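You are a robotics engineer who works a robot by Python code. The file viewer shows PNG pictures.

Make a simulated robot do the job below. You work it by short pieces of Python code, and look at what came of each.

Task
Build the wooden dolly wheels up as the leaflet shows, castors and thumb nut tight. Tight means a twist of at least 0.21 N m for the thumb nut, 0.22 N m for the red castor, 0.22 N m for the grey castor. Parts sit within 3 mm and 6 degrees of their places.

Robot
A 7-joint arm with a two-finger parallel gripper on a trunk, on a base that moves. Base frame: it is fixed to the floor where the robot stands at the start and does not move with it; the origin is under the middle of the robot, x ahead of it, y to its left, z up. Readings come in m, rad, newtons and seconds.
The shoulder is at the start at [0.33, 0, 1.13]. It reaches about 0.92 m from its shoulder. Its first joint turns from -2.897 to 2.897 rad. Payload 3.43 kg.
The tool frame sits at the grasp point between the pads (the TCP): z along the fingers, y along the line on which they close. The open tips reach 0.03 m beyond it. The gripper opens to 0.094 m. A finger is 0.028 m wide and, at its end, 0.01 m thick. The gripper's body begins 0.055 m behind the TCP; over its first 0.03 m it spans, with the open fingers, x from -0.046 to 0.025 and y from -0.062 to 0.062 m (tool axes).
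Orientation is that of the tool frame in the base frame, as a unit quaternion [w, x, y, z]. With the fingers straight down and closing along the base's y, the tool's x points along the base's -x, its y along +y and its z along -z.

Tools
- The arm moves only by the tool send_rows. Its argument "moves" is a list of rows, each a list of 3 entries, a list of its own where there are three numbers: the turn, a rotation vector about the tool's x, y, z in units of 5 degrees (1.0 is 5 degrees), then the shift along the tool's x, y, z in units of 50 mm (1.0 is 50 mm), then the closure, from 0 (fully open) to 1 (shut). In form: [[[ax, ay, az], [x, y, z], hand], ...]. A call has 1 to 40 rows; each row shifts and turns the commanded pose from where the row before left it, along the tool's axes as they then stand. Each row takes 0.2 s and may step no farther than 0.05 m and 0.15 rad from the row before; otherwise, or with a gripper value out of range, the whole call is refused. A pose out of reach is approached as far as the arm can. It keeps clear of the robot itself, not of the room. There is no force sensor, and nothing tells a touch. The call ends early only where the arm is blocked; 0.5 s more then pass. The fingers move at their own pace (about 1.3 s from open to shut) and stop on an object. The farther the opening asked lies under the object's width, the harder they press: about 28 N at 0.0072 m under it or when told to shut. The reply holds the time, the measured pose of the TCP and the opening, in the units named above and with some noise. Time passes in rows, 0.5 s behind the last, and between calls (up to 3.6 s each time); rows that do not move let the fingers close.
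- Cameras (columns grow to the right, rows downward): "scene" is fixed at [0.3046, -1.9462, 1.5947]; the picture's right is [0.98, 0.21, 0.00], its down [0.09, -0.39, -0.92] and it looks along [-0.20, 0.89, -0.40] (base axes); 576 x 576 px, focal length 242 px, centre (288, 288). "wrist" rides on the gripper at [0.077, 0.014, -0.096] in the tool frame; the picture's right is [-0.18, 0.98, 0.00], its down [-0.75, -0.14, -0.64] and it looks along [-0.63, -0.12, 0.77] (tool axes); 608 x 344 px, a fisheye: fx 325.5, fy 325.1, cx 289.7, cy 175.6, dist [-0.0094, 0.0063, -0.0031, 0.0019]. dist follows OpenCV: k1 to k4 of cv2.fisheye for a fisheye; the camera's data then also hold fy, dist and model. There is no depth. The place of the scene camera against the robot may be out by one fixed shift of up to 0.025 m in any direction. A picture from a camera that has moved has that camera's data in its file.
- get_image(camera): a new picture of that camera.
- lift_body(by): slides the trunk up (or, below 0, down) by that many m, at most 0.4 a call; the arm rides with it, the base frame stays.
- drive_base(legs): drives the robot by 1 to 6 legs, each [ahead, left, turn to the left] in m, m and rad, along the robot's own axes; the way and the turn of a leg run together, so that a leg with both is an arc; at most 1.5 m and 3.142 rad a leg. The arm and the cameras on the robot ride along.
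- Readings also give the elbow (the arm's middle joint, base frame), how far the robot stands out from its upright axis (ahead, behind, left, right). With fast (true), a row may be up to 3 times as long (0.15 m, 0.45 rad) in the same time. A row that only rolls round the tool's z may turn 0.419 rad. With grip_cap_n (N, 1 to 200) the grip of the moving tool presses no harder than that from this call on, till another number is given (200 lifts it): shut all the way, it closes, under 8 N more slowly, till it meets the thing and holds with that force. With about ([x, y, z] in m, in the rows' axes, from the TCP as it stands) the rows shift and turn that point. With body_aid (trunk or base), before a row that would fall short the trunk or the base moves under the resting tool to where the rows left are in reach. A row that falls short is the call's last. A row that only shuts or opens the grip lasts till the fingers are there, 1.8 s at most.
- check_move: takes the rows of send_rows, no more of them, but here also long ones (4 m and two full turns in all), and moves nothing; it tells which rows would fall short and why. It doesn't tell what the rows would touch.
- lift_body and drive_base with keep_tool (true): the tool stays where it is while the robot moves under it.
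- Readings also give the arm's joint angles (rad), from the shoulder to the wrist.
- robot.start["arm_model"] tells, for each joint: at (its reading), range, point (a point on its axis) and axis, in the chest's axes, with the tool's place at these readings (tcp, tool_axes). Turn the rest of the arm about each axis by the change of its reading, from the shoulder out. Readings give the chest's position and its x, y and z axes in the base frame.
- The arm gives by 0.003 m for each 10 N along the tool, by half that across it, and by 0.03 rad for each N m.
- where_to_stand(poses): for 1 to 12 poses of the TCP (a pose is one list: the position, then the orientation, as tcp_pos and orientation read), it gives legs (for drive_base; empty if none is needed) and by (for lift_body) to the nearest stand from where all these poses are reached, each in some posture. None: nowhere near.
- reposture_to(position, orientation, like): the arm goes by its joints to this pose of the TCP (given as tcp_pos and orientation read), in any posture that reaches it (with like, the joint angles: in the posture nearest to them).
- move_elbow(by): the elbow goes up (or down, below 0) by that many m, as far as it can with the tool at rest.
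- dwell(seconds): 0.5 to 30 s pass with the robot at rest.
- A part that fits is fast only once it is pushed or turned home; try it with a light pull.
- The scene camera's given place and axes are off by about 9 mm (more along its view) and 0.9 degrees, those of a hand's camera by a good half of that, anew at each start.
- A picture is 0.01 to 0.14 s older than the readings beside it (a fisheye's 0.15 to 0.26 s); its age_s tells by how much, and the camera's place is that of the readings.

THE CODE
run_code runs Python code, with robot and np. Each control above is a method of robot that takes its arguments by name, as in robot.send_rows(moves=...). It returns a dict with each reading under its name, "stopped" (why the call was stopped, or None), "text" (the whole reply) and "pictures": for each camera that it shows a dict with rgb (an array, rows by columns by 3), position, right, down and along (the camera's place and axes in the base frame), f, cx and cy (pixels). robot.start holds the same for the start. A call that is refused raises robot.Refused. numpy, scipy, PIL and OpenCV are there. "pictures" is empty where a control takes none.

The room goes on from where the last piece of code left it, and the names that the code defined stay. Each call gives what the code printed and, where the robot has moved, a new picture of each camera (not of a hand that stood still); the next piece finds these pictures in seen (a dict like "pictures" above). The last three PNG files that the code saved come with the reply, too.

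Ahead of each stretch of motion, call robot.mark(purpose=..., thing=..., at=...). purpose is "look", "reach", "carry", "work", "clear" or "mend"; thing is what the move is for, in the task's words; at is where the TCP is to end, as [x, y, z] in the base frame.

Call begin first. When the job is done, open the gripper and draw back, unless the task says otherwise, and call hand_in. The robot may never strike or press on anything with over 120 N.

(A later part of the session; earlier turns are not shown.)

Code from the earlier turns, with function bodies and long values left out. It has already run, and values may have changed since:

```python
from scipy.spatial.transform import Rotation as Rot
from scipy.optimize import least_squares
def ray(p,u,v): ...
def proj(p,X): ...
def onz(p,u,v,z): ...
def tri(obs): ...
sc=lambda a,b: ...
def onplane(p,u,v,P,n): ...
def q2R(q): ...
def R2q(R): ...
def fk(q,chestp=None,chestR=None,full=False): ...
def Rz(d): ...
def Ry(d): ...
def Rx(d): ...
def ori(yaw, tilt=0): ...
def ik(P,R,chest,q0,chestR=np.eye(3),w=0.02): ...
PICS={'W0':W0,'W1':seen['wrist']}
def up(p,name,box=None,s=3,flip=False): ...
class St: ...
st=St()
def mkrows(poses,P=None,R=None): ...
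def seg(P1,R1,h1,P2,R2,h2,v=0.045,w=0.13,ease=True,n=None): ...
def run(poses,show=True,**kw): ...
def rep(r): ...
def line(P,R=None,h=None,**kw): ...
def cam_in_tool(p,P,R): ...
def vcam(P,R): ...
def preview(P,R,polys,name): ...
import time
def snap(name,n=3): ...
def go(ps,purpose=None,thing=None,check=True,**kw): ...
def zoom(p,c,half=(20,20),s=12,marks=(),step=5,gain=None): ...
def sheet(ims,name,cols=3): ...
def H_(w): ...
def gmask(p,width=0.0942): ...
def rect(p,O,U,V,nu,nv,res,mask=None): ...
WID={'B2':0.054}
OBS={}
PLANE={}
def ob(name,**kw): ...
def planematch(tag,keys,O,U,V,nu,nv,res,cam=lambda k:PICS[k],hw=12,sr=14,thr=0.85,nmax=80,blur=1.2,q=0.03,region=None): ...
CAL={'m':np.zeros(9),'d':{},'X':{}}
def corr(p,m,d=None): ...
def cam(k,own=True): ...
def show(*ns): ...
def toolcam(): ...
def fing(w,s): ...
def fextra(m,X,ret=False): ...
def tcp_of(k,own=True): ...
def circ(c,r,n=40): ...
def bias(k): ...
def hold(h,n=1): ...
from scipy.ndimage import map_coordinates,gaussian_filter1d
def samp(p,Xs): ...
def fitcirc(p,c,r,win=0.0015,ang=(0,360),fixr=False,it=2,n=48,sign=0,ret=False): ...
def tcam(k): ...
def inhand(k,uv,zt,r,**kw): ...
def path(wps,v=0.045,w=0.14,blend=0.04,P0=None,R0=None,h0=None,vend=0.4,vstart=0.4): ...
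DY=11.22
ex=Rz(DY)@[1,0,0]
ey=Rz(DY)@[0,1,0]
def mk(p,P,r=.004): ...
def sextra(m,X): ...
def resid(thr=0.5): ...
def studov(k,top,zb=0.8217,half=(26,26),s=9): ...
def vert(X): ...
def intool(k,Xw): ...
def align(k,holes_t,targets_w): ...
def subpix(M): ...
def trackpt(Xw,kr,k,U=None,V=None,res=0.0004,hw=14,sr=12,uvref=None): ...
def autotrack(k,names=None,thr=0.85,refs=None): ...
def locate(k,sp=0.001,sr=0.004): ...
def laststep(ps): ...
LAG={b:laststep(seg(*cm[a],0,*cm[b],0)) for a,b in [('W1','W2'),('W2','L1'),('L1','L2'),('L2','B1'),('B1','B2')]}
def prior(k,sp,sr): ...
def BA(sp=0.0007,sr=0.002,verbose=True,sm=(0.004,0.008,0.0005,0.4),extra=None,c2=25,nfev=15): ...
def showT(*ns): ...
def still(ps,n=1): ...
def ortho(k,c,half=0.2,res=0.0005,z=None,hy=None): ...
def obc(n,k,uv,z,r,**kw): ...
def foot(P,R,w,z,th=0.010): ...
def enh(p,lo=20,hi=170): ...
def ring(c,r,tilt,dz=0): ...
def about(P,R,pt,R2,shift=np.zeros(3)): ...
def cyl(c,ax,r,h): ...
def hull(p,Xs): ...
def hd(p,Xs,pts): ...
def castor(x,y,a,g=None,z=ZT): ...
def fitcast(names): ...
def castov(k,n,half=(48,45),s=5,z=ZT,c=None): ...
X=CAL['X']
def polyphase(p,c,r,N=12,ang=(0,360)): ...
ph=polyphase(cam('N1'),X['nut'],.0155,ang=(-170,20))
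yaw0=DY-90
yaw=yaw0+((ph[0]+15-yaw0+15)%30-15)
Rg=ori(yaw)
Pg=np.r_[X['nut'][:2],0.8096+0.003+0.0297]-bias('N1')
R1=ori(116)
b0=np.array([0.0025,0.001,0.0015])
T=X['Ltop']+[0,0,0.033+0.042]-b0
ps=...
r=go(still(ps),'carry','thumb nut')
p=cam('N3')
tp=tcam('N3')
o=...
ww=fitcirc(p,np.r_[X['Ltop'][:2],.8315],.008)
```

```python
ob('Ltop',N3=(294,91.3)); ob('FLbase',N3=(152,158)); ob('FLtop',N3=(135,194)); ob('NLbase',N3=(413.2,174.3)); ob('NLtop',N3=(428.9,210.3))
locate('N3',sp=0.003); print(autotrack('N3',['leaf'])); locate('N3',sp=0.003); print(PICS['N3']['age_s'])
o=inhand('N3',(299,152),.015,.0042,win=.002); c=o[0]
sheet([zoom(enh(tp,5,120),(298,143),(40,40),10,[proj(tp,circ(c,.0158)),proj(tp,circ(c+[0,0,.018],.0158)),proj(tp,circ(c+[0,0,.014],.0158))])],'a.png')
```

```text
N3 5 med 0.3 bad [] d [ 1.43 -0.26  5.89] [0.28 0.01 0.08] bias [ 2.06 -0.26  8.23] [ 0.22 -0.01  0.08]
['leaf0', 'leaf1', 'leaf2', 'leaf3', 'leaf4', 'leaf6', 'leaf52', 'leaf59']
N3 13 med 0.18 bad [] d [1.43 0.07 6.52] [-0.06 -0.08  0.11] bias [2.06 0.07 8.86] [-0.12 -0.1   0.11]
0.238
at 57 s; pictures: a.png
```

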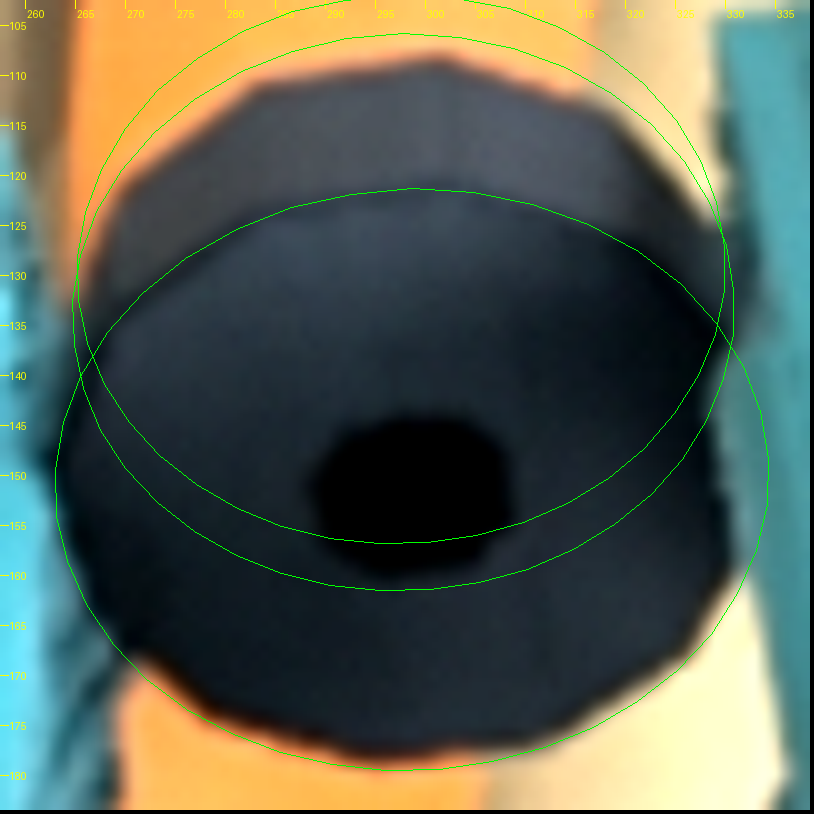

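```python
def still(ps,n=3): return ps+[ps[-1]]*n
LAG['N3']=np.array([0,0,-0.018,0,0,0])*2; LAG['N1']=np.array([0,0,-0.018,0,0,0]); LAG['C1']=np.array([-.004,-.008,-.015,0,0,0]); LAG['C4']=np.array([-.004,.012,-.012,0,0,0]); LAG['C5']=np.array([0,0,-.005,0,0,0])
r=robot.dwell(seconds=0.5); st.last=r; rep(r)
snap('N4'); WID['N4']=0.031
def snapat(k,kr):
    CAL['d'].pop(k,None); got=autotrack(k,refs=[kr],thr=0.8); locate(k,sp=0.002); return got
print(snapat('N4','N3'))
p=cam('N4')
sheet([zoom(p,(292,88),(16,16),14,mk(p,X['Ltop'],.003)),studov('N4',X['FLtop'],half=(16,26),s=12),studov('N4',X['NLtop'],half=(16,26),s=12)],'a.png',3)
```

```text
t 57.6 tcp [0.7488, 0.2457, 0.9174] err mm [1.8 0.1 2.3] deg [ 0.    0.   -0.11] grip 0.0308 q [-1.937, 1.234, 2.049, 2.339, -1.0, -1.485, -2.531] elbow [0.4776, 0.4342, 1.1685] chest [0.5719, 0.1007, 1.3095]
N4 9 med 0.12 bad [] d [ 1.57 -0.07 -0.25] [0.13 0.01 0.13] bias [ 2.   -0.15  2.38] [ 0.06 -0.03  0.07]
['Ltop', 'FLbase', 'FLtop', 'leaf0', 'leaf1', 'leaf2', 'leaf3', 'leaf4', 'leaf6']
at 58 s; pictures: scene, wrist, a.png
```

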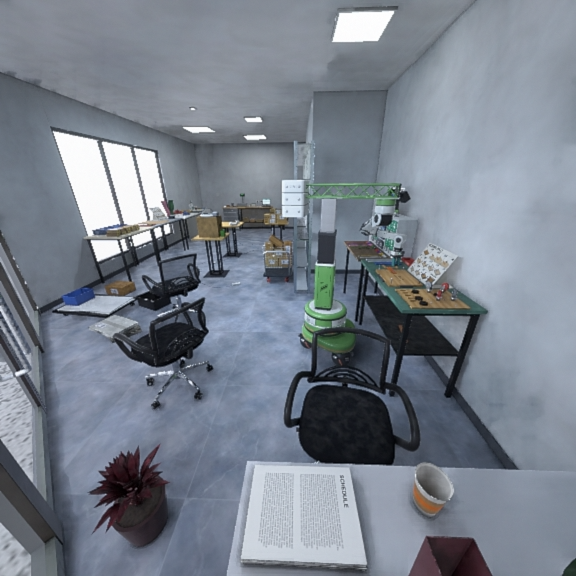

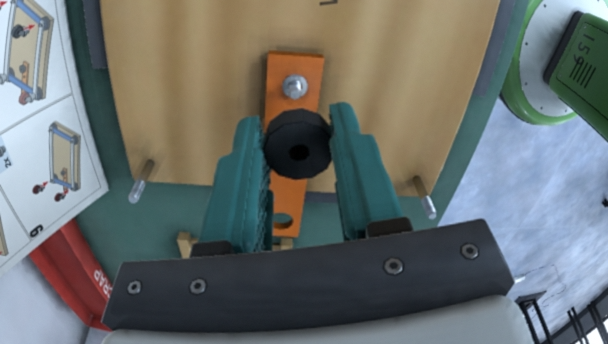

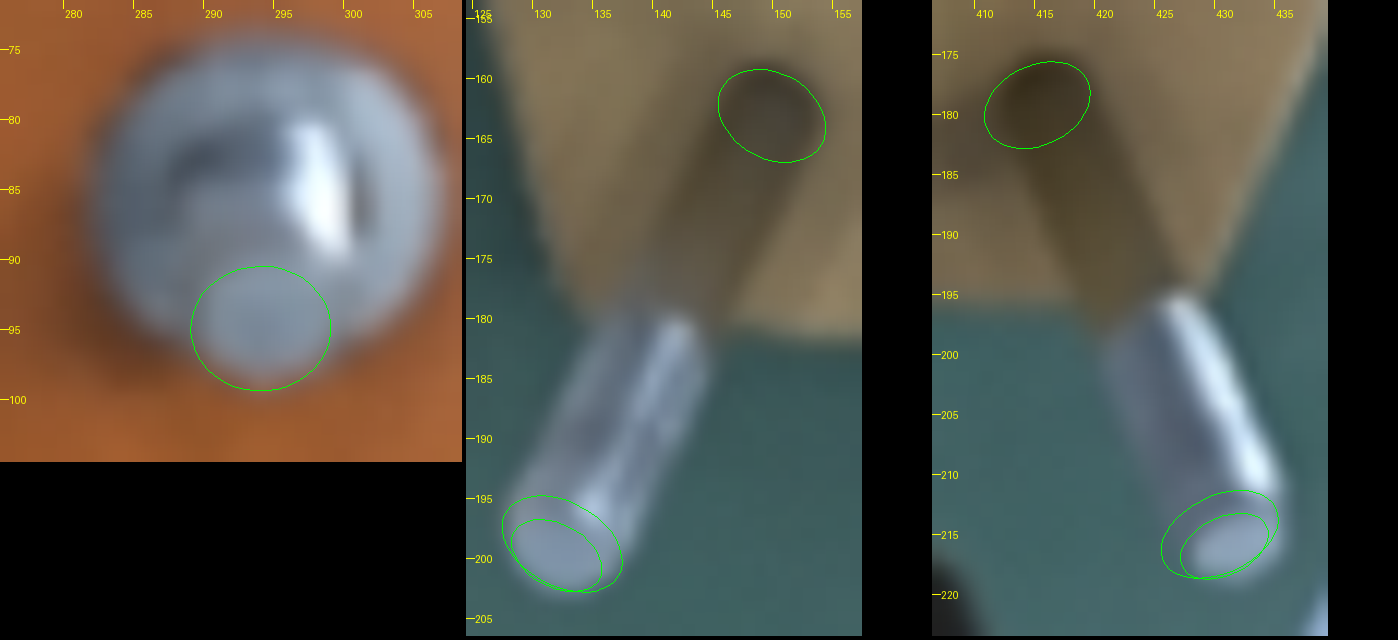

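```python
ob('NLbase',N4=(415.2,178.6)); ob('NLtop',N4=(431.5,216.2)); locate('N4',sp=0.002)
nb=np.array([0.0002,0.0002,0.033])
Pn,Rn,_=align('N4',[nb],[X['Ltop']]); print(Pn-st.P); Pn[2]+=0.0025
Rn=ori(131)
ps=path([(st.P+(Pn-st.P)*[1,1,.5],Rn,None),(Pn,Rn,None)],v=0.018)
r=go(still(ps),'carry','thumb nut')
snap('N5'); WID['N5']=0.031
print(snapat('N5','N4'))
sheet([studov('N5',X['FLtop'],half=(20,28),s=12),studov('N5',X['NLtop'],half=(20,28),s=12)],'a.png',3)
print(intool('N5',X['Ltop']))
```

```text
N4 11 med 0.22 bad [] d [ 1.54  0.05 -0.47] [0.2  0.   0.09] bias [ 1.96 -0.03  2.16] [ 0.13 -0.03  0.03]
[ 0.0006  0.0012 -0.0427]
t 59.4 tcp [0.7479, 0.2476, 0.8766] err mm [0.2 0.7 1.7] deg [ 0.3   0.11 -0.03] grip 0.0308 q [-2.032, 1.087, 2.098, 2.264, -0.869, -1.527, -2.67] elbow [0.4559, 0.4016, 1.1224] chest [0.5708, 0.0997, 1.3097]
N5 2 med 0.31 bad [] d [0.11 2.76 0.25] [0.12 0.08 0.05] bias [1.91 2.71 1.19] [0.34 0.2  0.14]
['FLbase', 'FLtop']
[0.0024 0.002  0.0345]
at 59 s; pictures: scene, wrist, a.png
```

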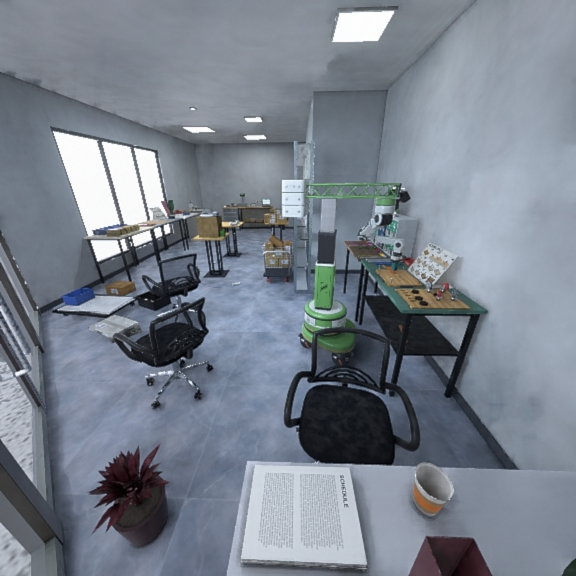

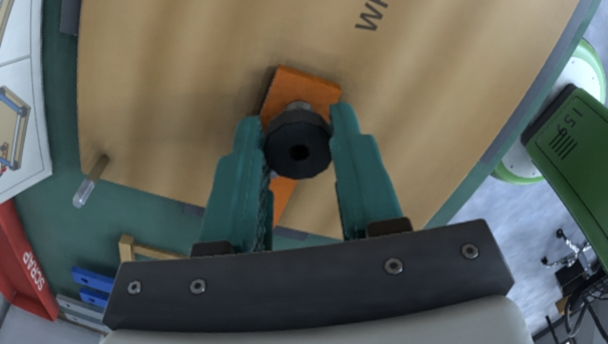

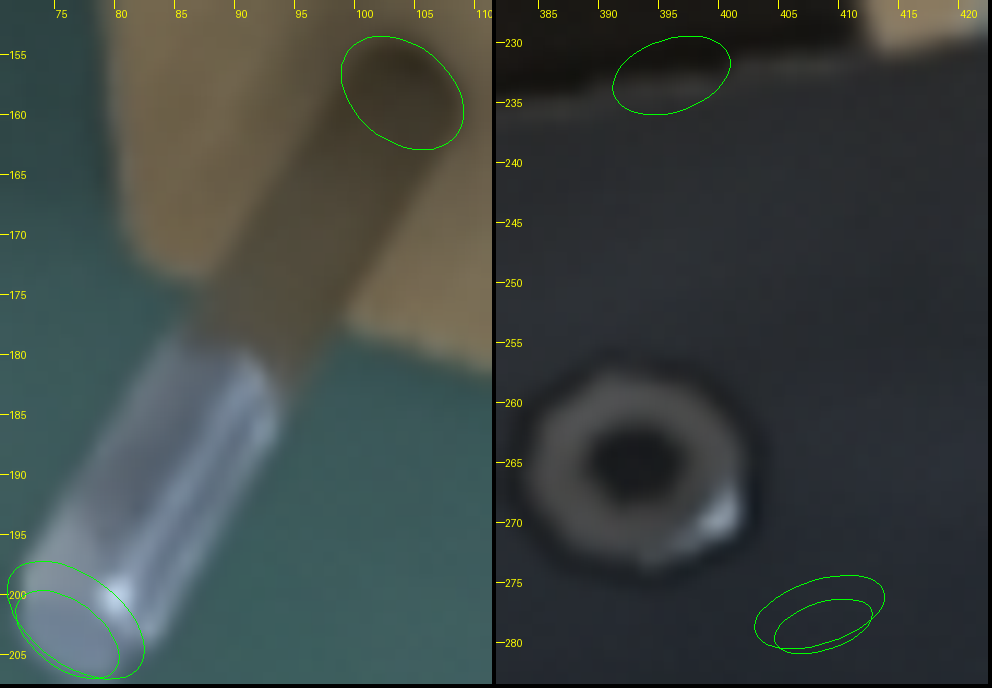

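```python
WID['C12']=0.026
O=np.r_[X['NRtop'][:2],0.8222]+0.06*ex+0.08*ey
print(planematch('deck_',['C4','B1','W1','N5','N4','W0'],O,ex,ey,300,330,0.0005,cam=cam,hw=12,sr=10,nmax=14,thr=0.85,q=0.1))
# features at the W that N5 sees
reg=np.zeros((330,300),np.uint8); reg[215:300,:]=1
print(planematch('deck__',['N5','C4'],O,ex,ey,300,330,0.0005,cam=cam,hw=10,sr=10,nmax=8,thr=0.8,q=0.1,region=reg))
print({n:list(OBS[n]) for n in OBS if n.startswith('deck')})
sheet([zoom(PICS['N4'],(295,58),(36,16),10,gain=.8),zoom(PICS['N5'],(305,88),(44,30),10,gain=.8),zoom(PICS['C4'],(262,92),(16,16),10,gain=.8)],'a.png',2)
```

```text
44
2
{'deck_0': ['C4', 'B1', 'W1'], 'deck_1': ['C4', 'B1', 'W1'], 'deck_2': ['C4', 'B1', 'W1'], 'deck_3': ['C4', 'B1', 'W1', 'W0'], 'deck_4': ['C4', 'B1'], 'deck_5': ['C4', 'B1', 'W1'], 'deck_6': ['C4', 'B1', 'W1'], 'deck_7': ['C4', 'B1', 'W1'], 'deck_8': ['C4', 'B1', 'W1'], 'deck_9': ['C4', 'B1', 'W1'], 'deck_10': ['B1', 'C4', 'W1', 'W0'], 'deck_11': ['B1', 'C4', 'W1', 'W0'], 'deck_12': ['B1', 'C4', 'W1', 'N5', 'W0'], 'deck_13': ['B1', 'C4', 'W1', 'W0'], 'deck_14': ['B1', 'C4', 'W1'], 'deck_15': ['B1', 'C4', 'W1'], 'deck_16': ['B1', 'C4', 'W1', 'W0'], 'deck_17': ['B1', 'W1'], 'deck_18': ['B1', 'C4', 'W1', 'W0'], 'deck_19': ['B1', 'C4', 'W1', 'W0'], 'deck_20': ['B1', 'W1'], 'deck_21': ['B1', 'C4', 'W1', 'W0'], 'deck_22': ['B1', 'C4', 'W1', 'W0'], 'deck_23': ['W1', 'C4', 'B1', 'W0'], 'deck_24': ['W1', 'B1'], 'deck_25': ['W1', 'B1', 'W0'], 'deck_26': ['W1', 'C4', 'B1'], 'deck_27': ['W1', 'C4', 'B1'], 'deck_28': ['W1', 'C4', 'B1', 'W0'], 'deck_29': ['W1', 'C4', 'B1', 'W0'], 'deck_30': ['W1', 'C4', 'B1', 'W0'], 'deck_31': ['W1', 'B1'], 'deck_32': ['W1', 'C4', 'B1'], 'deck_33': ['W1', 'B1', 'W0'], 'deck_34': ['W1', 'C4', 'B1', 'W0'], 'deck_35': ['W1', 'B1', 'W0'],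 'deck_36': ['W1', 'B1'], 'deck_37': ['N5', 'C4', 'B1', 'W1'], 'deck_38': ['N5', 'N4'], 'deck_39': ['W0', 'B1', 'W1'], 'deck_40': ['W0', 'B1', 'W1'], 'deck_41': ['W0', 'C4'], 'deck_42': ['W0', 'C4', 'W1'], 'deck_43': ['W0', 'B1', 'W1'], 'deck__0': ['N5', 'C4'], 'deck__1': ['N5', 'C4']}
at 59 s; pictures: a.png
```

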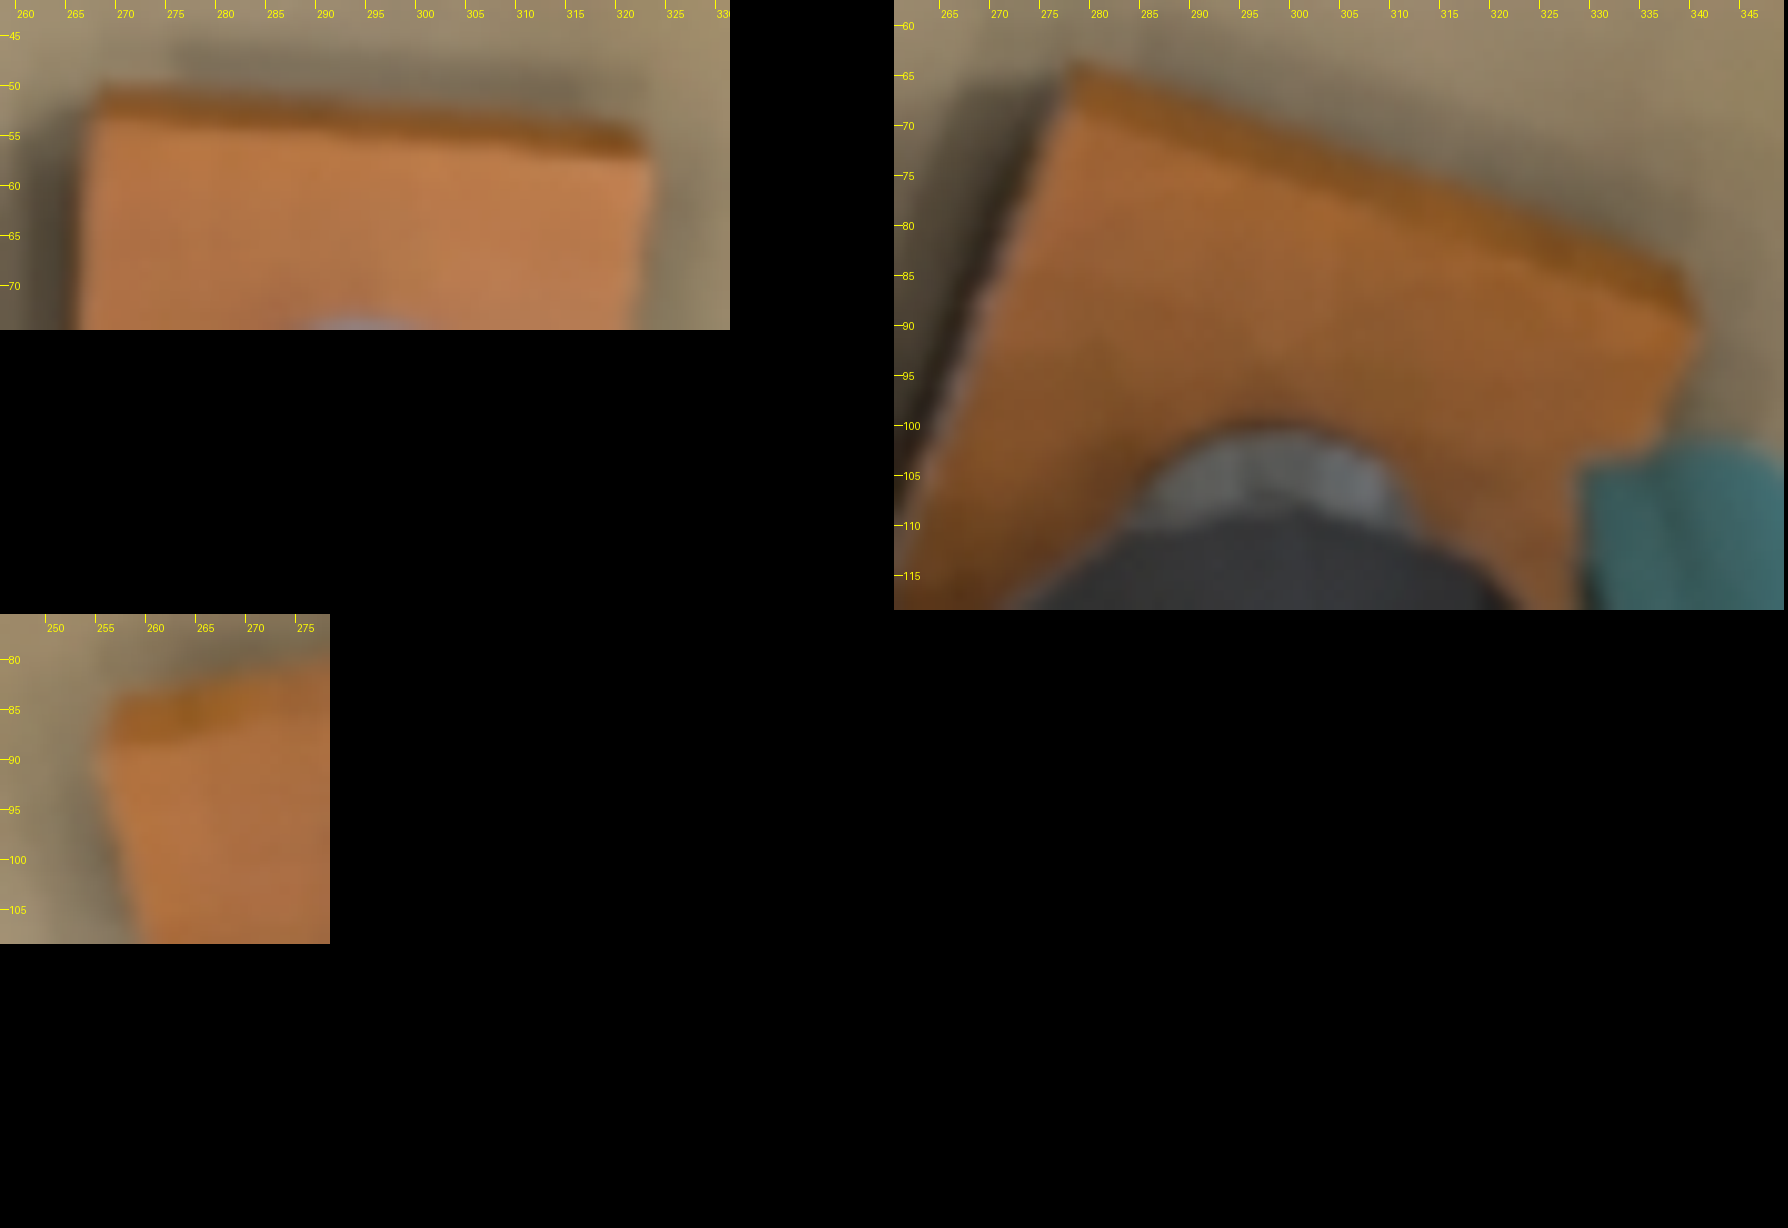

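```python
for n in [n for n in OBS if n.startswith('deck_')]:
    if not(n.startswith('deck__') or int(n[5:]) in (0,1,2,3,4,5,6,7,8,9,12,37)): del OBS[n]
    else: OBS[n].pop('W0',None)
ob('tbA',N4=(267.7,53.3),N5=(277.2,68.3)); ob('tbB',N4=(324,57.3),N5=(341.7,90),C4=(255.3,89)); PLANE['tbA']=PLANE['tbB']='towtop'
CAL['X']['tbA']=onz(cam('N4'),267.7,53.3,.8303); 
for n in OBS: OBS[n].pop('C5',None)
print(autotrack('N5',['leaf'],thr=0.8))
t0=time.time(); BA(extra=vert); X=CAL['X']; resid(0.7); showT('NRtop','FRtop','FLtop','NLtop','Ltop','NRbase','tbA','tbB','w1','w3','d1','nut'); print(time.time()-t0)
print(intool('N5',X['Ltop']),bias('N5'),bias('N4'))
```

```text
[]
mount mm [ 6.09 -3.64 -5.96] +- [0.37 0.19 0.72] deg [-0.418  0.239 -0.478] +- [0.067 0.096 0.07 ] [-0.0001  0.1051  0.1266] cost 85.5
B1 46 med 0.1 max 0.7 [ 2.2  -1.8   0.81] [ 0.12 -0.18  0.04]
B2 32 med 0.08 max 0.64 [ 0.2   0.29 -0.47] [0.08 0.13 0.02]
B3 10 med 0.05 max 0.11 [-0.89 -1.05 -0.21] [ 0.01  0.02 -0.19]
B4 13 med 0.1 max 0.42 [-0.74  1.01  0.33] [-0.06  0.07 -0.83]
B6 9 med 0.2 max 0.36 [ 1.11  1.29 -0.62] [ 0.03 -0.06 -0.08]
C1 2 med 0.09 max 0.1 [0.27 0.72 0.19] [ 0.01  0.   -0.01]
C4 20 med 0.07 max 0.5 [-0.51 -0.32 -0.32] [ 0.04 -0.03  0.03]
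L1 51 med 0.04 max 0.17 [-0.72 -1.6  -0.23] [-0.03  0.1   0.  ]
L2 14 med 0.03 max 0.07 [-0.85 -0.44 -0.66] [-0.05  0.22  0.03]
N1 5 med 0.1 max 0.33 [-0.54 -0.3  -1.08] [-0.01  0.04  0.02]
N3 13 med 0.15 max 0.45 [0.94 0.07 6.41] [-0.01 -0.05  0.03]
N4 13 med 0.27 max 0.4 [ 1.16  0.41 -0.32] [0.04 0.01 0.02]
N5 8 med 0.07 max 0.54 [-0.77  0.75  1.32] [ 0.1  -0.04  0.03]
W0 3 med 0.26 max 0.26 [0.13 0.85 0.81] [ 0.13  0.01 -0.  ]
W1 49 med 0.06 max 0.28 [ 0.32 -0.38  0.01] [-0.08 -0.06  0.03]
W2 50 med 0.07 max 0.58 [-1.52 -1.94  0.67] [-0.06 -0.01 -0.1 ]
Ptop B1 [-0.2   0.68]
FRtop B1 [-0.57  0.7 ]
FRbase B1 [ 0.69 -0.47]
w5 W2 [-0.57  0.54]
NRtop [ 0.6885 -0.0154  0.8644] [0. 0. 0.] [0.5 0.5 0.9]
FRtop [0.9042 0.0268 0.8648] [219.8  -0.5   0.4] [0.4 0.4 0.8]
FLtop [0.843  0.3413 0.8649] [220.9 319.8   0.5] [0.3 0.4 0.8]
NLtop [0.6271 0.299  0.8646] [  0.9 320.3   0.2] [0.4 0.4 0.8]
Ltop [0.7493 0.2465 0.8421] [110.6 245.1 -22.3] [0.3 0.3 0.8]
NRbase [ 0.6886 -0.0154  0.8222] [  0.1   0.  -42.1] [0.5 0.5 0.9]
tbA [0.7707 0.2296 0.8287] [128.3 224.3 -35.6] [0.3 0.4 1. ]
tbB [0.7372 0.2229 0.8288] [ 94.1 224.3 -35.5] [0.3 0.3 0.9]
w1 [ 0.7393 -0.1521  0.8108] [  23.2 -143.9  -53.6] [0.5 0.5 1.2]
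w3 [ 0.9061 -0.2905  0.8108] [ 159.9 -312.1  -53.6] [0.6 0.6 1.1]
d1 [ 0.842  -0.1365  0.8234] [ 126.9 -148.7  -41. ] [0.8 0.5 1.2]
nut [ 0.9693 -0.3087  0.8275] [ 218.3 -342.3  -36.9] [0.7 0.7 1.2]
10.029658555984497
[0.0014 0.0004 0.0351] [0.001  0.0007 0.0023] [0.0016 0.0003 0.0023]
at 59 s; pictures: none, as the robot has not moved
```

```python
Pn,Rn,_=align('N5',[nb],[X['Ltop']]); print(Pn-st.P)
ps=[(np.r_[Pn[:2],z],st.R,1.0) for z in (Pn[2]+.0012,Pn[2]-.001,Pn[2]-.0035)]
r=go(still(ps),'carry','thumb nut')
snap('N6'); WID['N6']=0.031
print(snapat('N6','N5')); print(intool('N6',X['Ltop']))
o=inhand('N6',(299,152),.015,.0042,win=.002); print(o)
```

```text
[ 0.0007 -0.001  -0.0021]
t 60.7 tcp [0.7498, 0.2461, 0.8744] err mm [1.5 0.2 5.1] deg [ 0.26  0.01 -0.03] grip 0.0308 q [-2.03, 1.082, 2.103, 2.258, -0.862, -1.524, -2.67] elbow [0.4592, 0.4006, 1.1193] chest [0.5707, 0.0997, 1.3098]
N6 7 med 0.05 bad [] d [ 0.2   1.16 -0.41] [ 0.16  0.   -0.03] bias [2.05 0.07 5.  ] [0.44 0.02 0.1 ]
['FLbase', 'FLtop', 'deck_12', 'deck_37', 'deck__0', 'deck__1', 'tbA']
[-0.0009  0.0006  0.0322]
(array([0.    , 0.0002, 0.015 ]), np.float64(0.00442987864916432), 0.0944560513141245)
at 61 s; pictures: scene, wrist
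```

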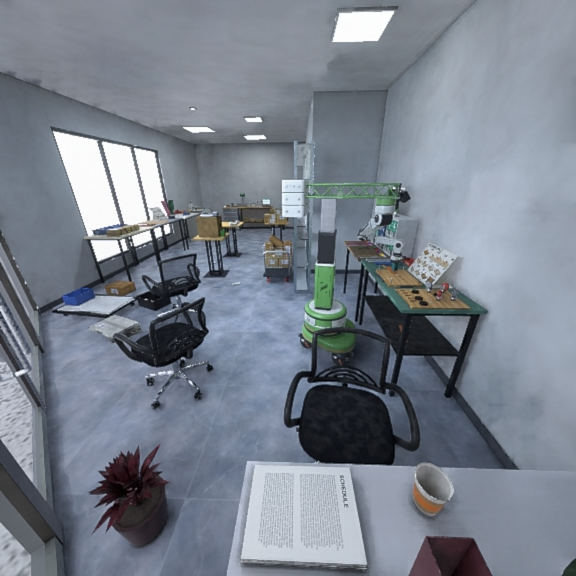

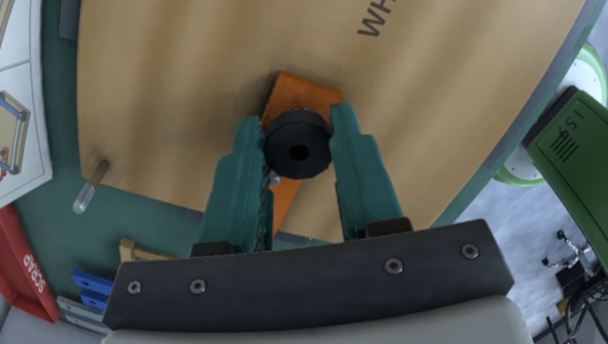

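```python
def roll(deg,h=None,step=0.40,P=None,R=None,ease=True):
    """deg>0: clockwise seen from above (about tool z)"""
    P=st.P if P is None else P; R=st.R if R is None else R; h=st.h if h is None else h; A=np.radians(abs(deg)); n=1
    while True:
        wt=np.ones(n)
        if ease and n>=3: wt[0]=wt[-1]=0.5
        if wt.sum()*step>=A: break
        n+=1
    return [(P.copy(),R@Rz(deg*t),h) for t in np.cumsum(wt)/wt.sum()]
def mkrows(poses,P=None,R=None):
    P=st.P if P is None else P; R=st.R if R is None else R; rows=[]
    for P2,R2,h in poses:
        rv=Rot.from_matrix(R.T@R2).as_rotvec()/np.radians(5); d=R.T@(P2-P)/0.05
        rv[np.abs(rv)<1e-8]=0; d[np.abs(d)<1e-8]=0
        rows.append([[float(x) for x in rv],[float(x) for x in d],float(h)]); P,R=P2,R2
    return rows
P1=st.P+st.R@[-0.0007,0.0002,0]
ps=[(P1,st.R,1.0)]+roll(150,P=P1,step=0.3)
r=go(still(ps),'work','thumb nut')
snap('N7'); WID['N7']=0.031
print(inhand('N7',(299,152),.015,.0042,win=.002), bias('N7'))
```

```text
t 63.6 tcp [0.7485, 0.2478, 0.8709] err mm [0.8 1.5 1.6] deg [-0.04 -0.23 -0.  ] grip 0.0308 q [-1.578, 1.529, 2.354, 2.236, -0.983, -1.012, -0.52] elbow [0.594, 0.4681, 1.2688] chest [0.5717, 0.1005, 1.3096]
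(array([-0.    ,  0.0001,  0.015 ]), np.float64(0.0043961026582496), 0.105694845898196) [0.0024 0.0011 0.0022]
at 64 s; pictures: scene, wrist
```

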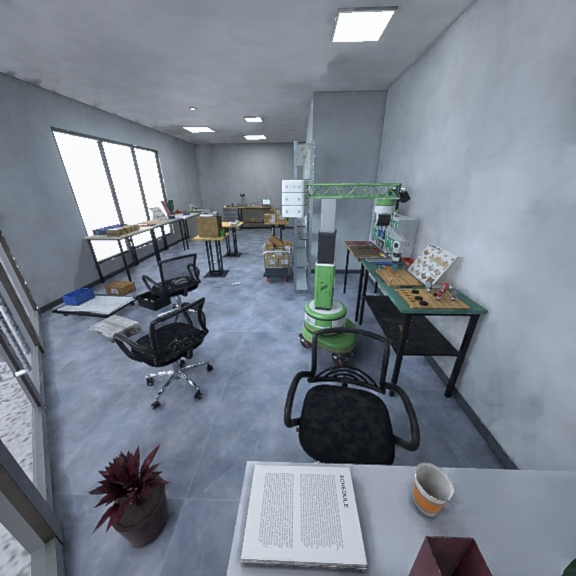

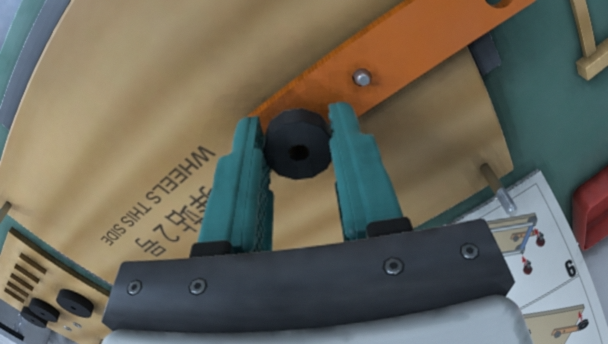

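```python
P1=st.P-[0,0,.0025]
r=go(still([(P1,st.R,1.0)],1),'work','thumb nut')
r=go(still(roll(100,step=0.3)),'work','thumb nut')
snap('N8'); WID['N8']=0.031
print(inhand('N8',(299,152),.015,.0042,win=.002), bias('N8'))
```

```text
t 64.2 tcp [0.7485, 0.2478, 0.8689] err mm [0.8 1.5 2.1] deg [-0.04 -0.23  0.13] grip 0.0308 q [-1.58, 1.522, 2.36, 2.232, -0.977, -1.011, -0.52] elbow [0.5931, 0.4741, 1.2644] chest [0.5717, 0.1005, 1.3096]
t 66.3 tcp [0.7483, 0.2477, 0.8686] err mm [0.6 1.4 1.8] deg [-0.27  0.24  0.02] grip 0.0308 q [-1.59, 1.513, 2.349, 2.229, -0.986, -1.023, 1.246] elbow [0.5911, 0.4691, 1.2641] chest [0.5716, 0.1004, 1.3091]
(array([ 0.0001, -0.    ,  0.015 ]), np.float64(0.004422888382636502), 0.13781013276397638) [ 0.0021 -0.0002  0.0014]
at 66 s; pictures: scene, wrist
```

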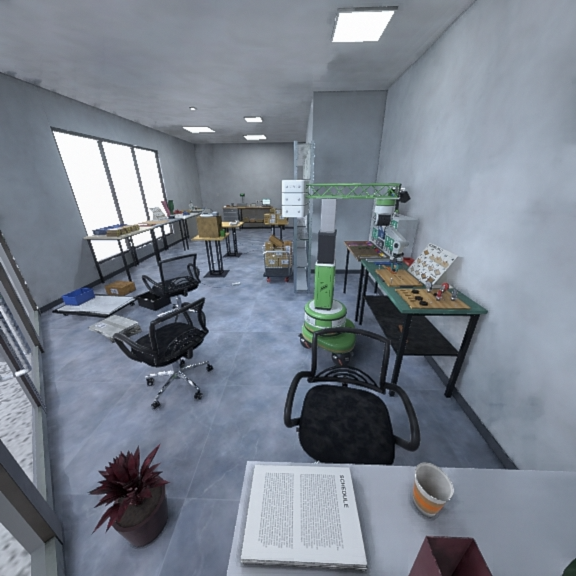

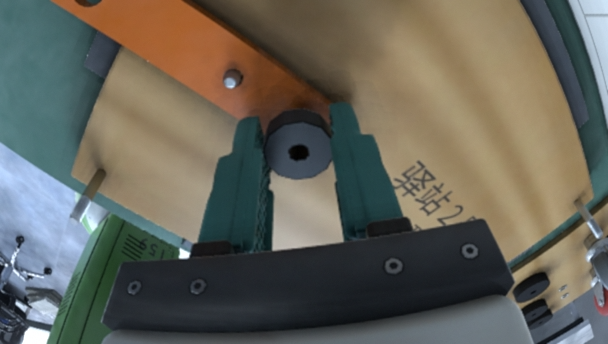

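```python
P1=st.P.copy()
r=go(still([(P1-[0,0,d],st.R,1.0) for d in (.002,.004)]),'work','thumb nut')
snap('N9'); WID['N9']=0.031
print(inhand('N9',(299,152),.015,.0042,win=.002), bias('N9'))
```

```text
t 67.4 tcp [0.7483, 0.2477, 0.8686] err mm [0.6 1.4 5.8] deg [-0.27  0.24  0.08] grip 0.0308 q [-1.588, 1.513, 2.351, 2.227, -0.988, -1.023, 1.246] elbow [0.5909, 0.4698, 1.2624] chest [0.5715, 0.1004, 1.3092]
(array([ 0.0001, -0.    ,  0.015 ]), np.float64(0.004455186637704267), 0.1470190100249415) [ 0.0021 -0.0002  0.0054]
at 67 s; pictures: scene, wrist
```

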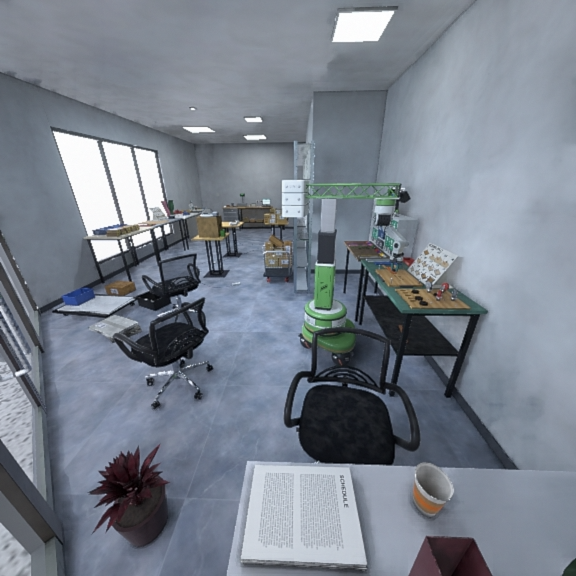

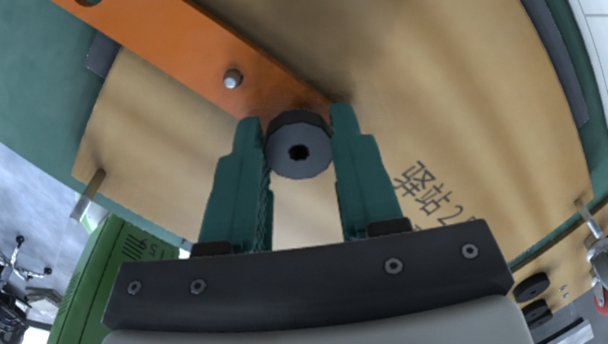

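```python
def twist(r=None):
    r=r or st.last; return -np.degrees(Rot.from_matrix(st.R.T@q2R(r['orientation'])).as_rotvec()[2])
def j7(): return st.last['joint angles'][6]
def stroke(deg,dz=0,pre=(),**kw):
    P1=st.P+[0,0,dz]; ps=list(pre)+([(P1,st.R,1.0)] if dz and not pre else [])+roll(deg,h=1.0,P=P1)
    r=go(ps,'work',THING,show=False,**kw); print('stroke',round(deg),'t',r['clock'],'z',r['tcp_pos'][2],'err',((np.array(r['tcp_pos'])-st.P)*1e3).round(1),'lag deg',round(twist(),2),'grip',r['grip_width'],'j7',j7(),r['stopped']); return r
def back(deg,wopen,dz=0):
    P1=st.P+[0,0,dz]; h=H_(wopen); ps=hold(h)+([(P1,st.R,h)] if dz else [])+roll(-deg,h=h,P=P1)
    r=go(ps,'work',THING,show=False); print('back',round(deg),'t',r['clock'],'z',r['tcp_pos'][2],'err',((np.array(r['tcp_pos'])-st.P)*1e3).round(1),'lag deg',round(twist(),2),'grip',r['grip_width'],'j7',j7(),r['stopped']); return r
THING='thumb nut'
stroke(90,dz=0.003,grip_cap_n=18)
back(330,0.042)
snap('N10',2); WID['N10']=0.042; tp=tcam('N10')
o=inhand('N10',(299,152),.015,.0042,win=.002); print(o,polyphase(tp,o[0],.0157,ang=(100,260)))
sheet([zoom(enh(tp,5,140),(298,143),(50,42),8,[proj(tp,circ(o[0],.0158))])],'a.png')
```

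```text
stroke 90 t 69.0 z 0.8673 err [1.1 0.7 1.5] lag deg -0.07 grip 0.031 j7 2.8 None
back 330 t 73.3 z 0.8677 err [1.5 0.9 1.9] lag deg 0.33 grip 0.0422 j7 -2.178 None
(array([0.0002, 0.0004, 0.015 ]), np.float64(0.004423941262511973), 0.1312768101323111) (np.float64(13.860991890072635), np.float64(0.1994251918370916), np.float64(0.015474752283879872))
at 73 s; pictures: scene, wrist, a.png
```

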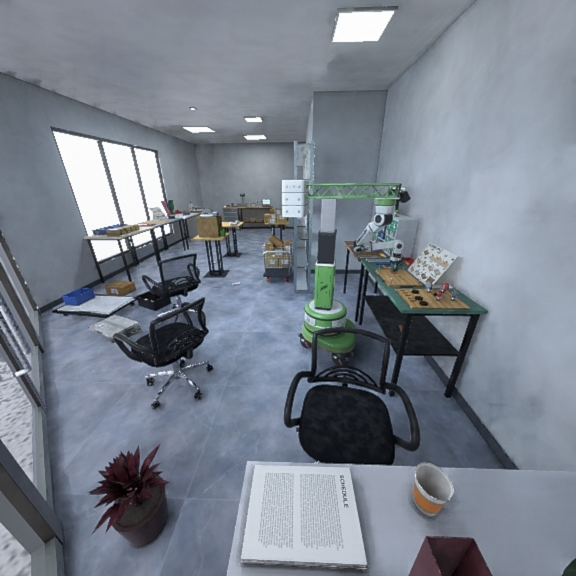

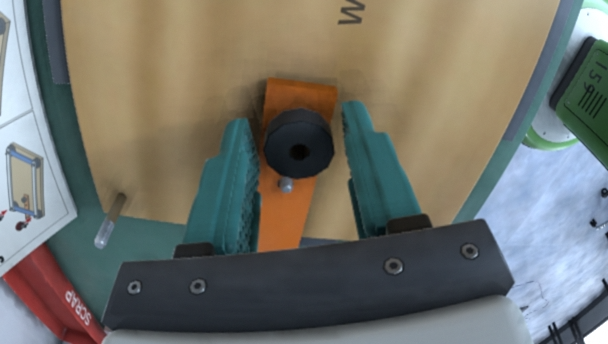

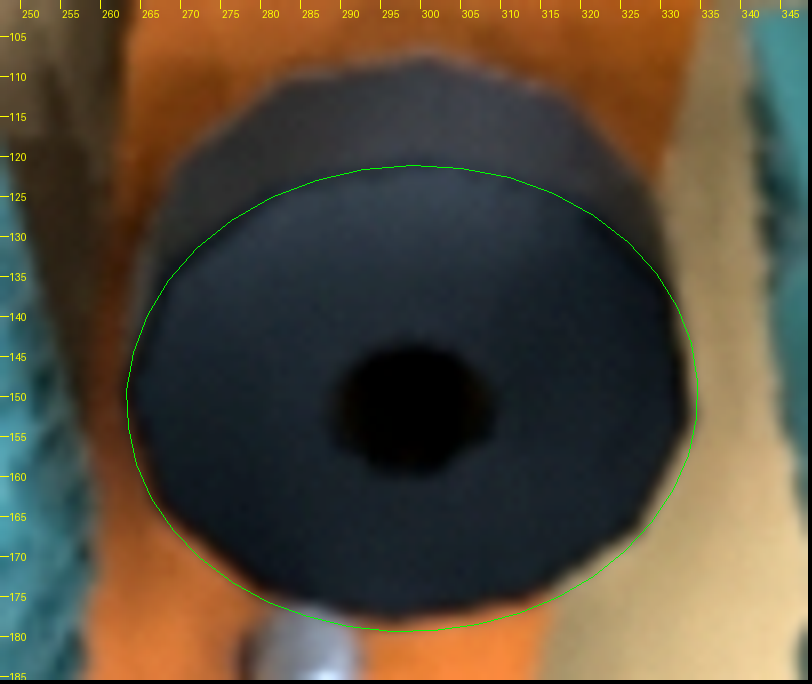

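```python
P1=st.P+[0,0,-0.0008]
r=stroke(330,dz=-0.0008,pre=[(P1,st.R,H_(0.036)),(P1,st.R,1.0)],grip_cap_n=18)
r=robot.dwell(seconds=0.5) if abs(twist())>0.4 else r
snap('N11',2); WID['N11']=0.031; tp=tcam('N11')
o=inhand('N11',(299,152),.015,.0042,win=.002); print(o,polyphase(tp,o[0],.0157,ang=(120,240)),bias('N11'))
```

```text
stroke 330 t 78.1 z 0.8648 err [-0.5  0.2 -0.2] lag deg -0.29 grip 0.0313 j7 2.8 None
(array([-0.0001,  0.0003,  0.015 ]), np.float64(0.00436124813647917), 0.12170516054555297) (np.float64(-14.373590947958524), np.float64(0.1669653269941062), np.float64(0.01588134997877385)) [0.0005 0.0003 0.0012]
at 78 s; pictures: scene, wrist
```

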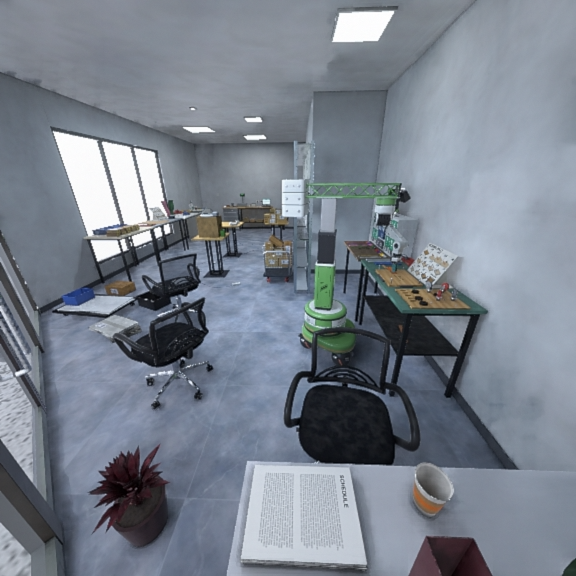

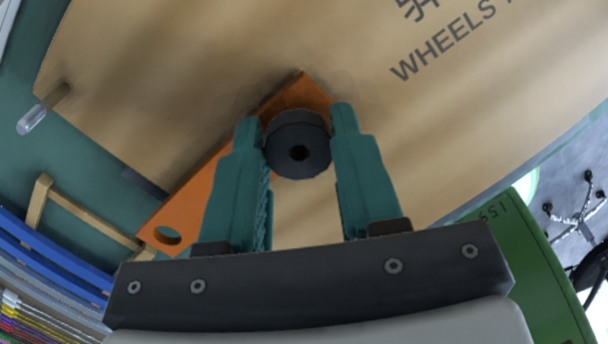

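```python
back(360,0.040,dz=-0.0008)
r=stroke(120,pre=hold(1.0),grip_cap_n=18)
for i in range(2):
    if twist()>0.45: break
    r=stroke(120)
snap('N12',2); WID['N12']=0.031; tp=tcam('N12')
o=inhand('N12',(299,152),.015,.0042,win=.002); print(o,polyphase(tp,o[0],.0157,ang=(120,240)),bias('N12'))
```

```text
back 360 t 82.8 z 0.8657 err [1.1 1.2 1.5] lag deg 0.04 grip 0.0399 j7 -2.602 None
stroke 120 t 85.7 z 0.8657 err [ 0.1 -0.1  1.5] lag deg -0.4 grip 0.0311 j7 -1.054 None
stroke 120 t 87.4 z 0.8643 err [0.9 0.8 0.1] lag deg -0.19 grip 0.0311 j7 0.714 None
stroke 120 t 89.6 z 0.8652 err [0.3 0.4 1. ] lag deg -0.07 grip 0.0311 j7 2.786 None
(array([-0.0008,  0.    ,  0.015 ]), np.float64(0.004302898041781796), 0.08707660420301917) (np.float64(14.862038701092018), np.float64(0.20474082304171393), np.float64(0.015914668343338656)) [ 0.0027 -0.0001  0.0009]
at 90 s; pictures: scene, wrist
```

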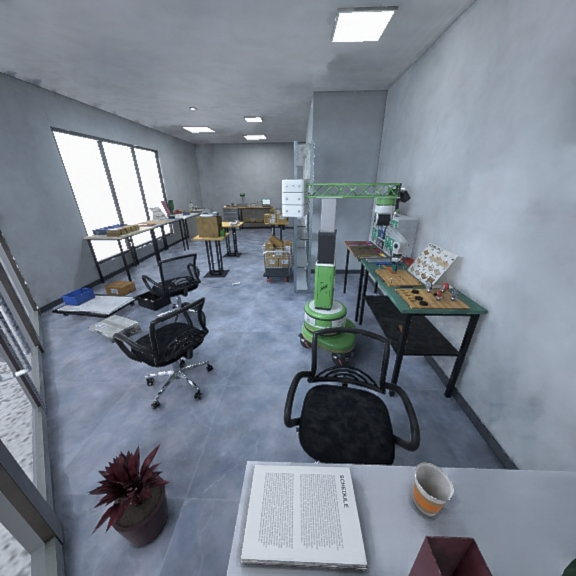

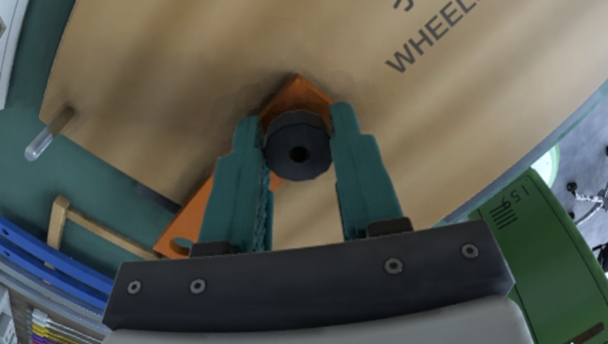

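```python
back(360,0.040,dz=-0.0007)
r=stroke(125,pre=hold(1.0),grip_cap_n=18)
for a_ in (120,115):
    if twist()>0.45: break
    r=stroke(a_)
snap('N13',2); WID['N13']=0.031; tp=tcam('N13')
o=inhand('N13',(299,152),.015,.0042,win=.002); print(o,polyphase(tp,o[0],.0157,ang=(120,240)),bias('N13'))
```

```text
back 360 t 94.3 z 0.867 err [0.5 1.6 3.5] lag deg 0.04 grip 0.0401 j7 -2.609 None
stroke 125 t 97.3 z 0.8662 err [1.8 0.6 2.7] lag deg 0.13 grip 0.0311 j7 -0.997 None
stroke 120 t 99.7 z 0.8658 err [2.2 0.9 2.3] lag deg -0.13 grip 0.0311 j7 0.801 None
stroke 115 t 101.7 z 0.865 err [0.8 0.6 1.5] lag deg 0.04 grip 0.0311 j7 2.81 None
(array([0.0009, 0.0005, 0.015 ]), np.float64(0.004345659880241517), 0.1914193780835886) (np.float64(-14.04580490971985), np.float64(0.20650907596255386), np.float64(0.015591228340695084)) [0.0009 0.0008 0.0023]
at 102 s; pictures: scene, wrist
```

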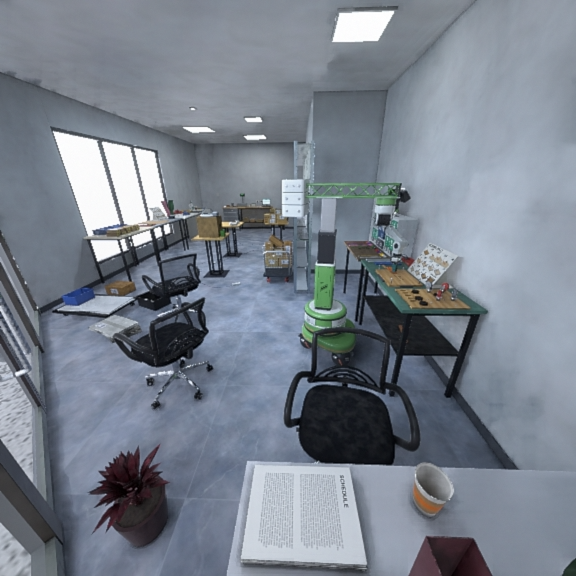

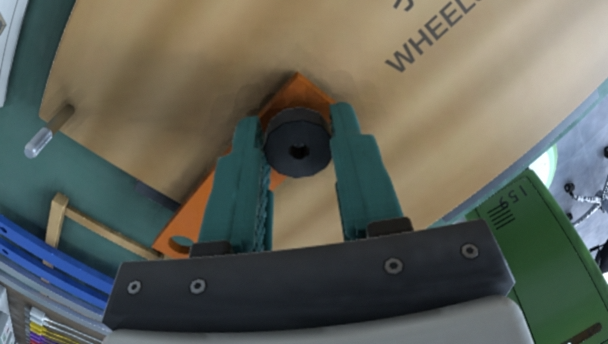

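```python
def onaxis(p,uv,xy):
    o,d=ray(p,*uv); t=((np.array(xy[:2])-o[:2])@d[:2])/(d[:2]@d[:2]); return o+t*d
def relocate(k,rot0=0,sp=0.002,sr=0.004,names=None,thr=0.8):
    for n in OBS: OBS[n].pop(k,None)
    CAL['d'][k]=np.r_[0,0,0,0,0,np.radians(rot0)]
    got=autotrack(k,names,thr=thr)
    ns=[n for n in CAL['X'] if k in OBS[n]]
    if len(ns)<3: print(k,'few',ns); return
    Xs=np.array([CAL['X'][n] for n in ns]); uv=np.array([OBS[n][k] for n in ns]); s6=np.r_[[sp]*3,sr,sr,0.05 if rot0 else sr]
    f=lambda d:np.r_[((proj(corr(PICS[k],CAL['m'],d),Xs)-uv)/0.35).ravel(),d/s6]
    s=least_squares(f,CAL['d'][k],x_scale=s6,loss='soft_l1',f_scale=2); CAL['d'][k]=s.x
    rr=np.linalg.norm(s.fun[:-6].reshape(-1,2),axis=1)*.35
    print(k,len(ns),'med',np.median(rr).round(2),'max',rr.max().round(1),'d',(s.x[:3]*1e3).round(2),np.degrees(s.x[3:]).round(2))
    return True
def nuttop(k):
    tp=tcam(k); o=inhand(k,(299,152),.015,.0042,win=.002); uv=proj(tp,o[0])[0]; return onaxis(cam(k),uv,X['Ltop'])
for k,r0 in [('N6',0),('N7',0),('N9',0),('N11',1.5),('N12',5),('N13',5)]:
    if k!='N6': relocate(k,r0,names=['deck','FL','NL','Ptop','leaf'])
    print(k,nuttop(k))
    if k!='N6':
        for n in OBS: OBS[n].pop(k,None)
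```

```text
N6 [0.7496 0.2467 0.8579]
N7 9 med 0.13 max 0.2 d [ 0.01 -1.35 -0.26] [-0.01  0.05 -0.07]
N7 [0.7493 0.2465 0.8577]
N9 few []
N9 [0.7498 0.2461 0.8533]
N11 few []
N11 [0.7488 0.2458 0.8527]
N12 few []
N12 [0.7494 0.2467 0.8495]
N13 4 med 0.16 max 0.2 d [-1.54 -0.52  0.3 ] [-0.01  0.01  2.38]
N13 [0.7484 0.2452 0.8524]
at 102 s; pictures: none, as the robot has not moved
```

```python
def phase():
    snap('tmp',2); tp=tcam('tmp'); o=inhand('tmp',(299,152),.015,.0042,win=.002); ph=polyphase(tp,o[0],.0157,ang=(120,240)); print('   nut',o[0],'phase',round(ph[0]%30,1),round(ph[1],2)); return ph[0]%30
back(360,0.040,dz=-0.0003); phase()
for i,a_ in enumerate((105,120,120)):
    r=stroke(a_,pre=hold(1.0) if i==0 else (),grip_cap_n=18); ph=phase()
    if twist()>0.45 or abs(ph-15)>5: break
```

```text
back 360 t 106.7 z 0.8663 err [0.6 1.7 3.1] lag deg 0.04 grip 0.0402 j7 -2.576 None
   nut [0.0013 0.0007 0.015 ] phase 15.3 0.16
stroke 105 t 109.4 z 0.8648 err [0.6 0.2 1.6] lag deg -0.1 grip 0.0311 j7 -1.241 None
   nut [0.0012 0.0003 0.015 ] phase 15.6 0.11
stroke 120 t 111.3 z 0.8645 err [0.3 0.  1.3] lag deg 0.01 grip 0.0311 j7 0.436 None
   nut [0.0001 0.     0.015 ] phase 5.3 0.25
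at 111 s; pictures: scene, wrist
```

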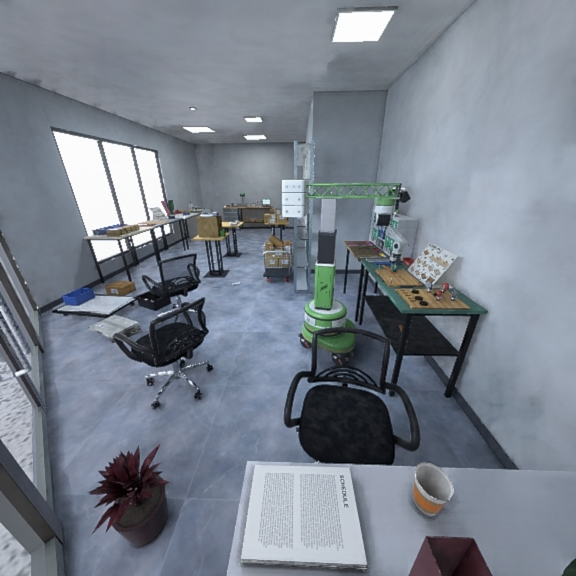

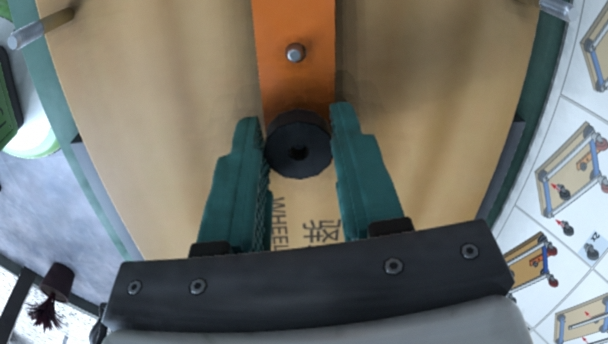

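```python
ps=hold(1.0,2)+roll(45,step=0.14)
r=go(ps,'work','thumb nut',grip_cap_n=200); print(twist())
r=robot.dwell(seconds=0.5); st.last=r; rep(r); print(twist()); phase()
P,R=tcp_of('tmp'); print(Rot.from_matrix(st.R.T@R).as_rotvec(degrees=True))
```

```text
t 113.3 tcp [0.7481, 0.2463, 0.8648] err mm [0.4 0.  1.6] deg [ 0.06 -0.1   0.85] grip 0.0308 q [-1.573, 1.518, 2.365, 2.224, -0.974, -1.011, 1.211] elbow [0.5968, 0.468, 1.2657] chest [0.5717, 0.1005, 1.3089]
0.8489177599728385
t 113.8 tcp [0.7481, 0.2463, 0.8648] err mm [0.4 0.  1.6] deg [0.1  0.06 0.59] grip 0.0308 q [-1.571, 1.518, 2.365, 2.224, -0.974, -1.009, 1.213] elbow [0.5962, 0.468, 1.265] chest [0.5717, 0.1005, 1.3088]
0.5934276349803036
   nut [0.0009 0.0001 0.015 ] phase 9.1 0.15
[ 0.1379  0.0584 -0.5749]
at 114 s; pictures: scene, wrist
```

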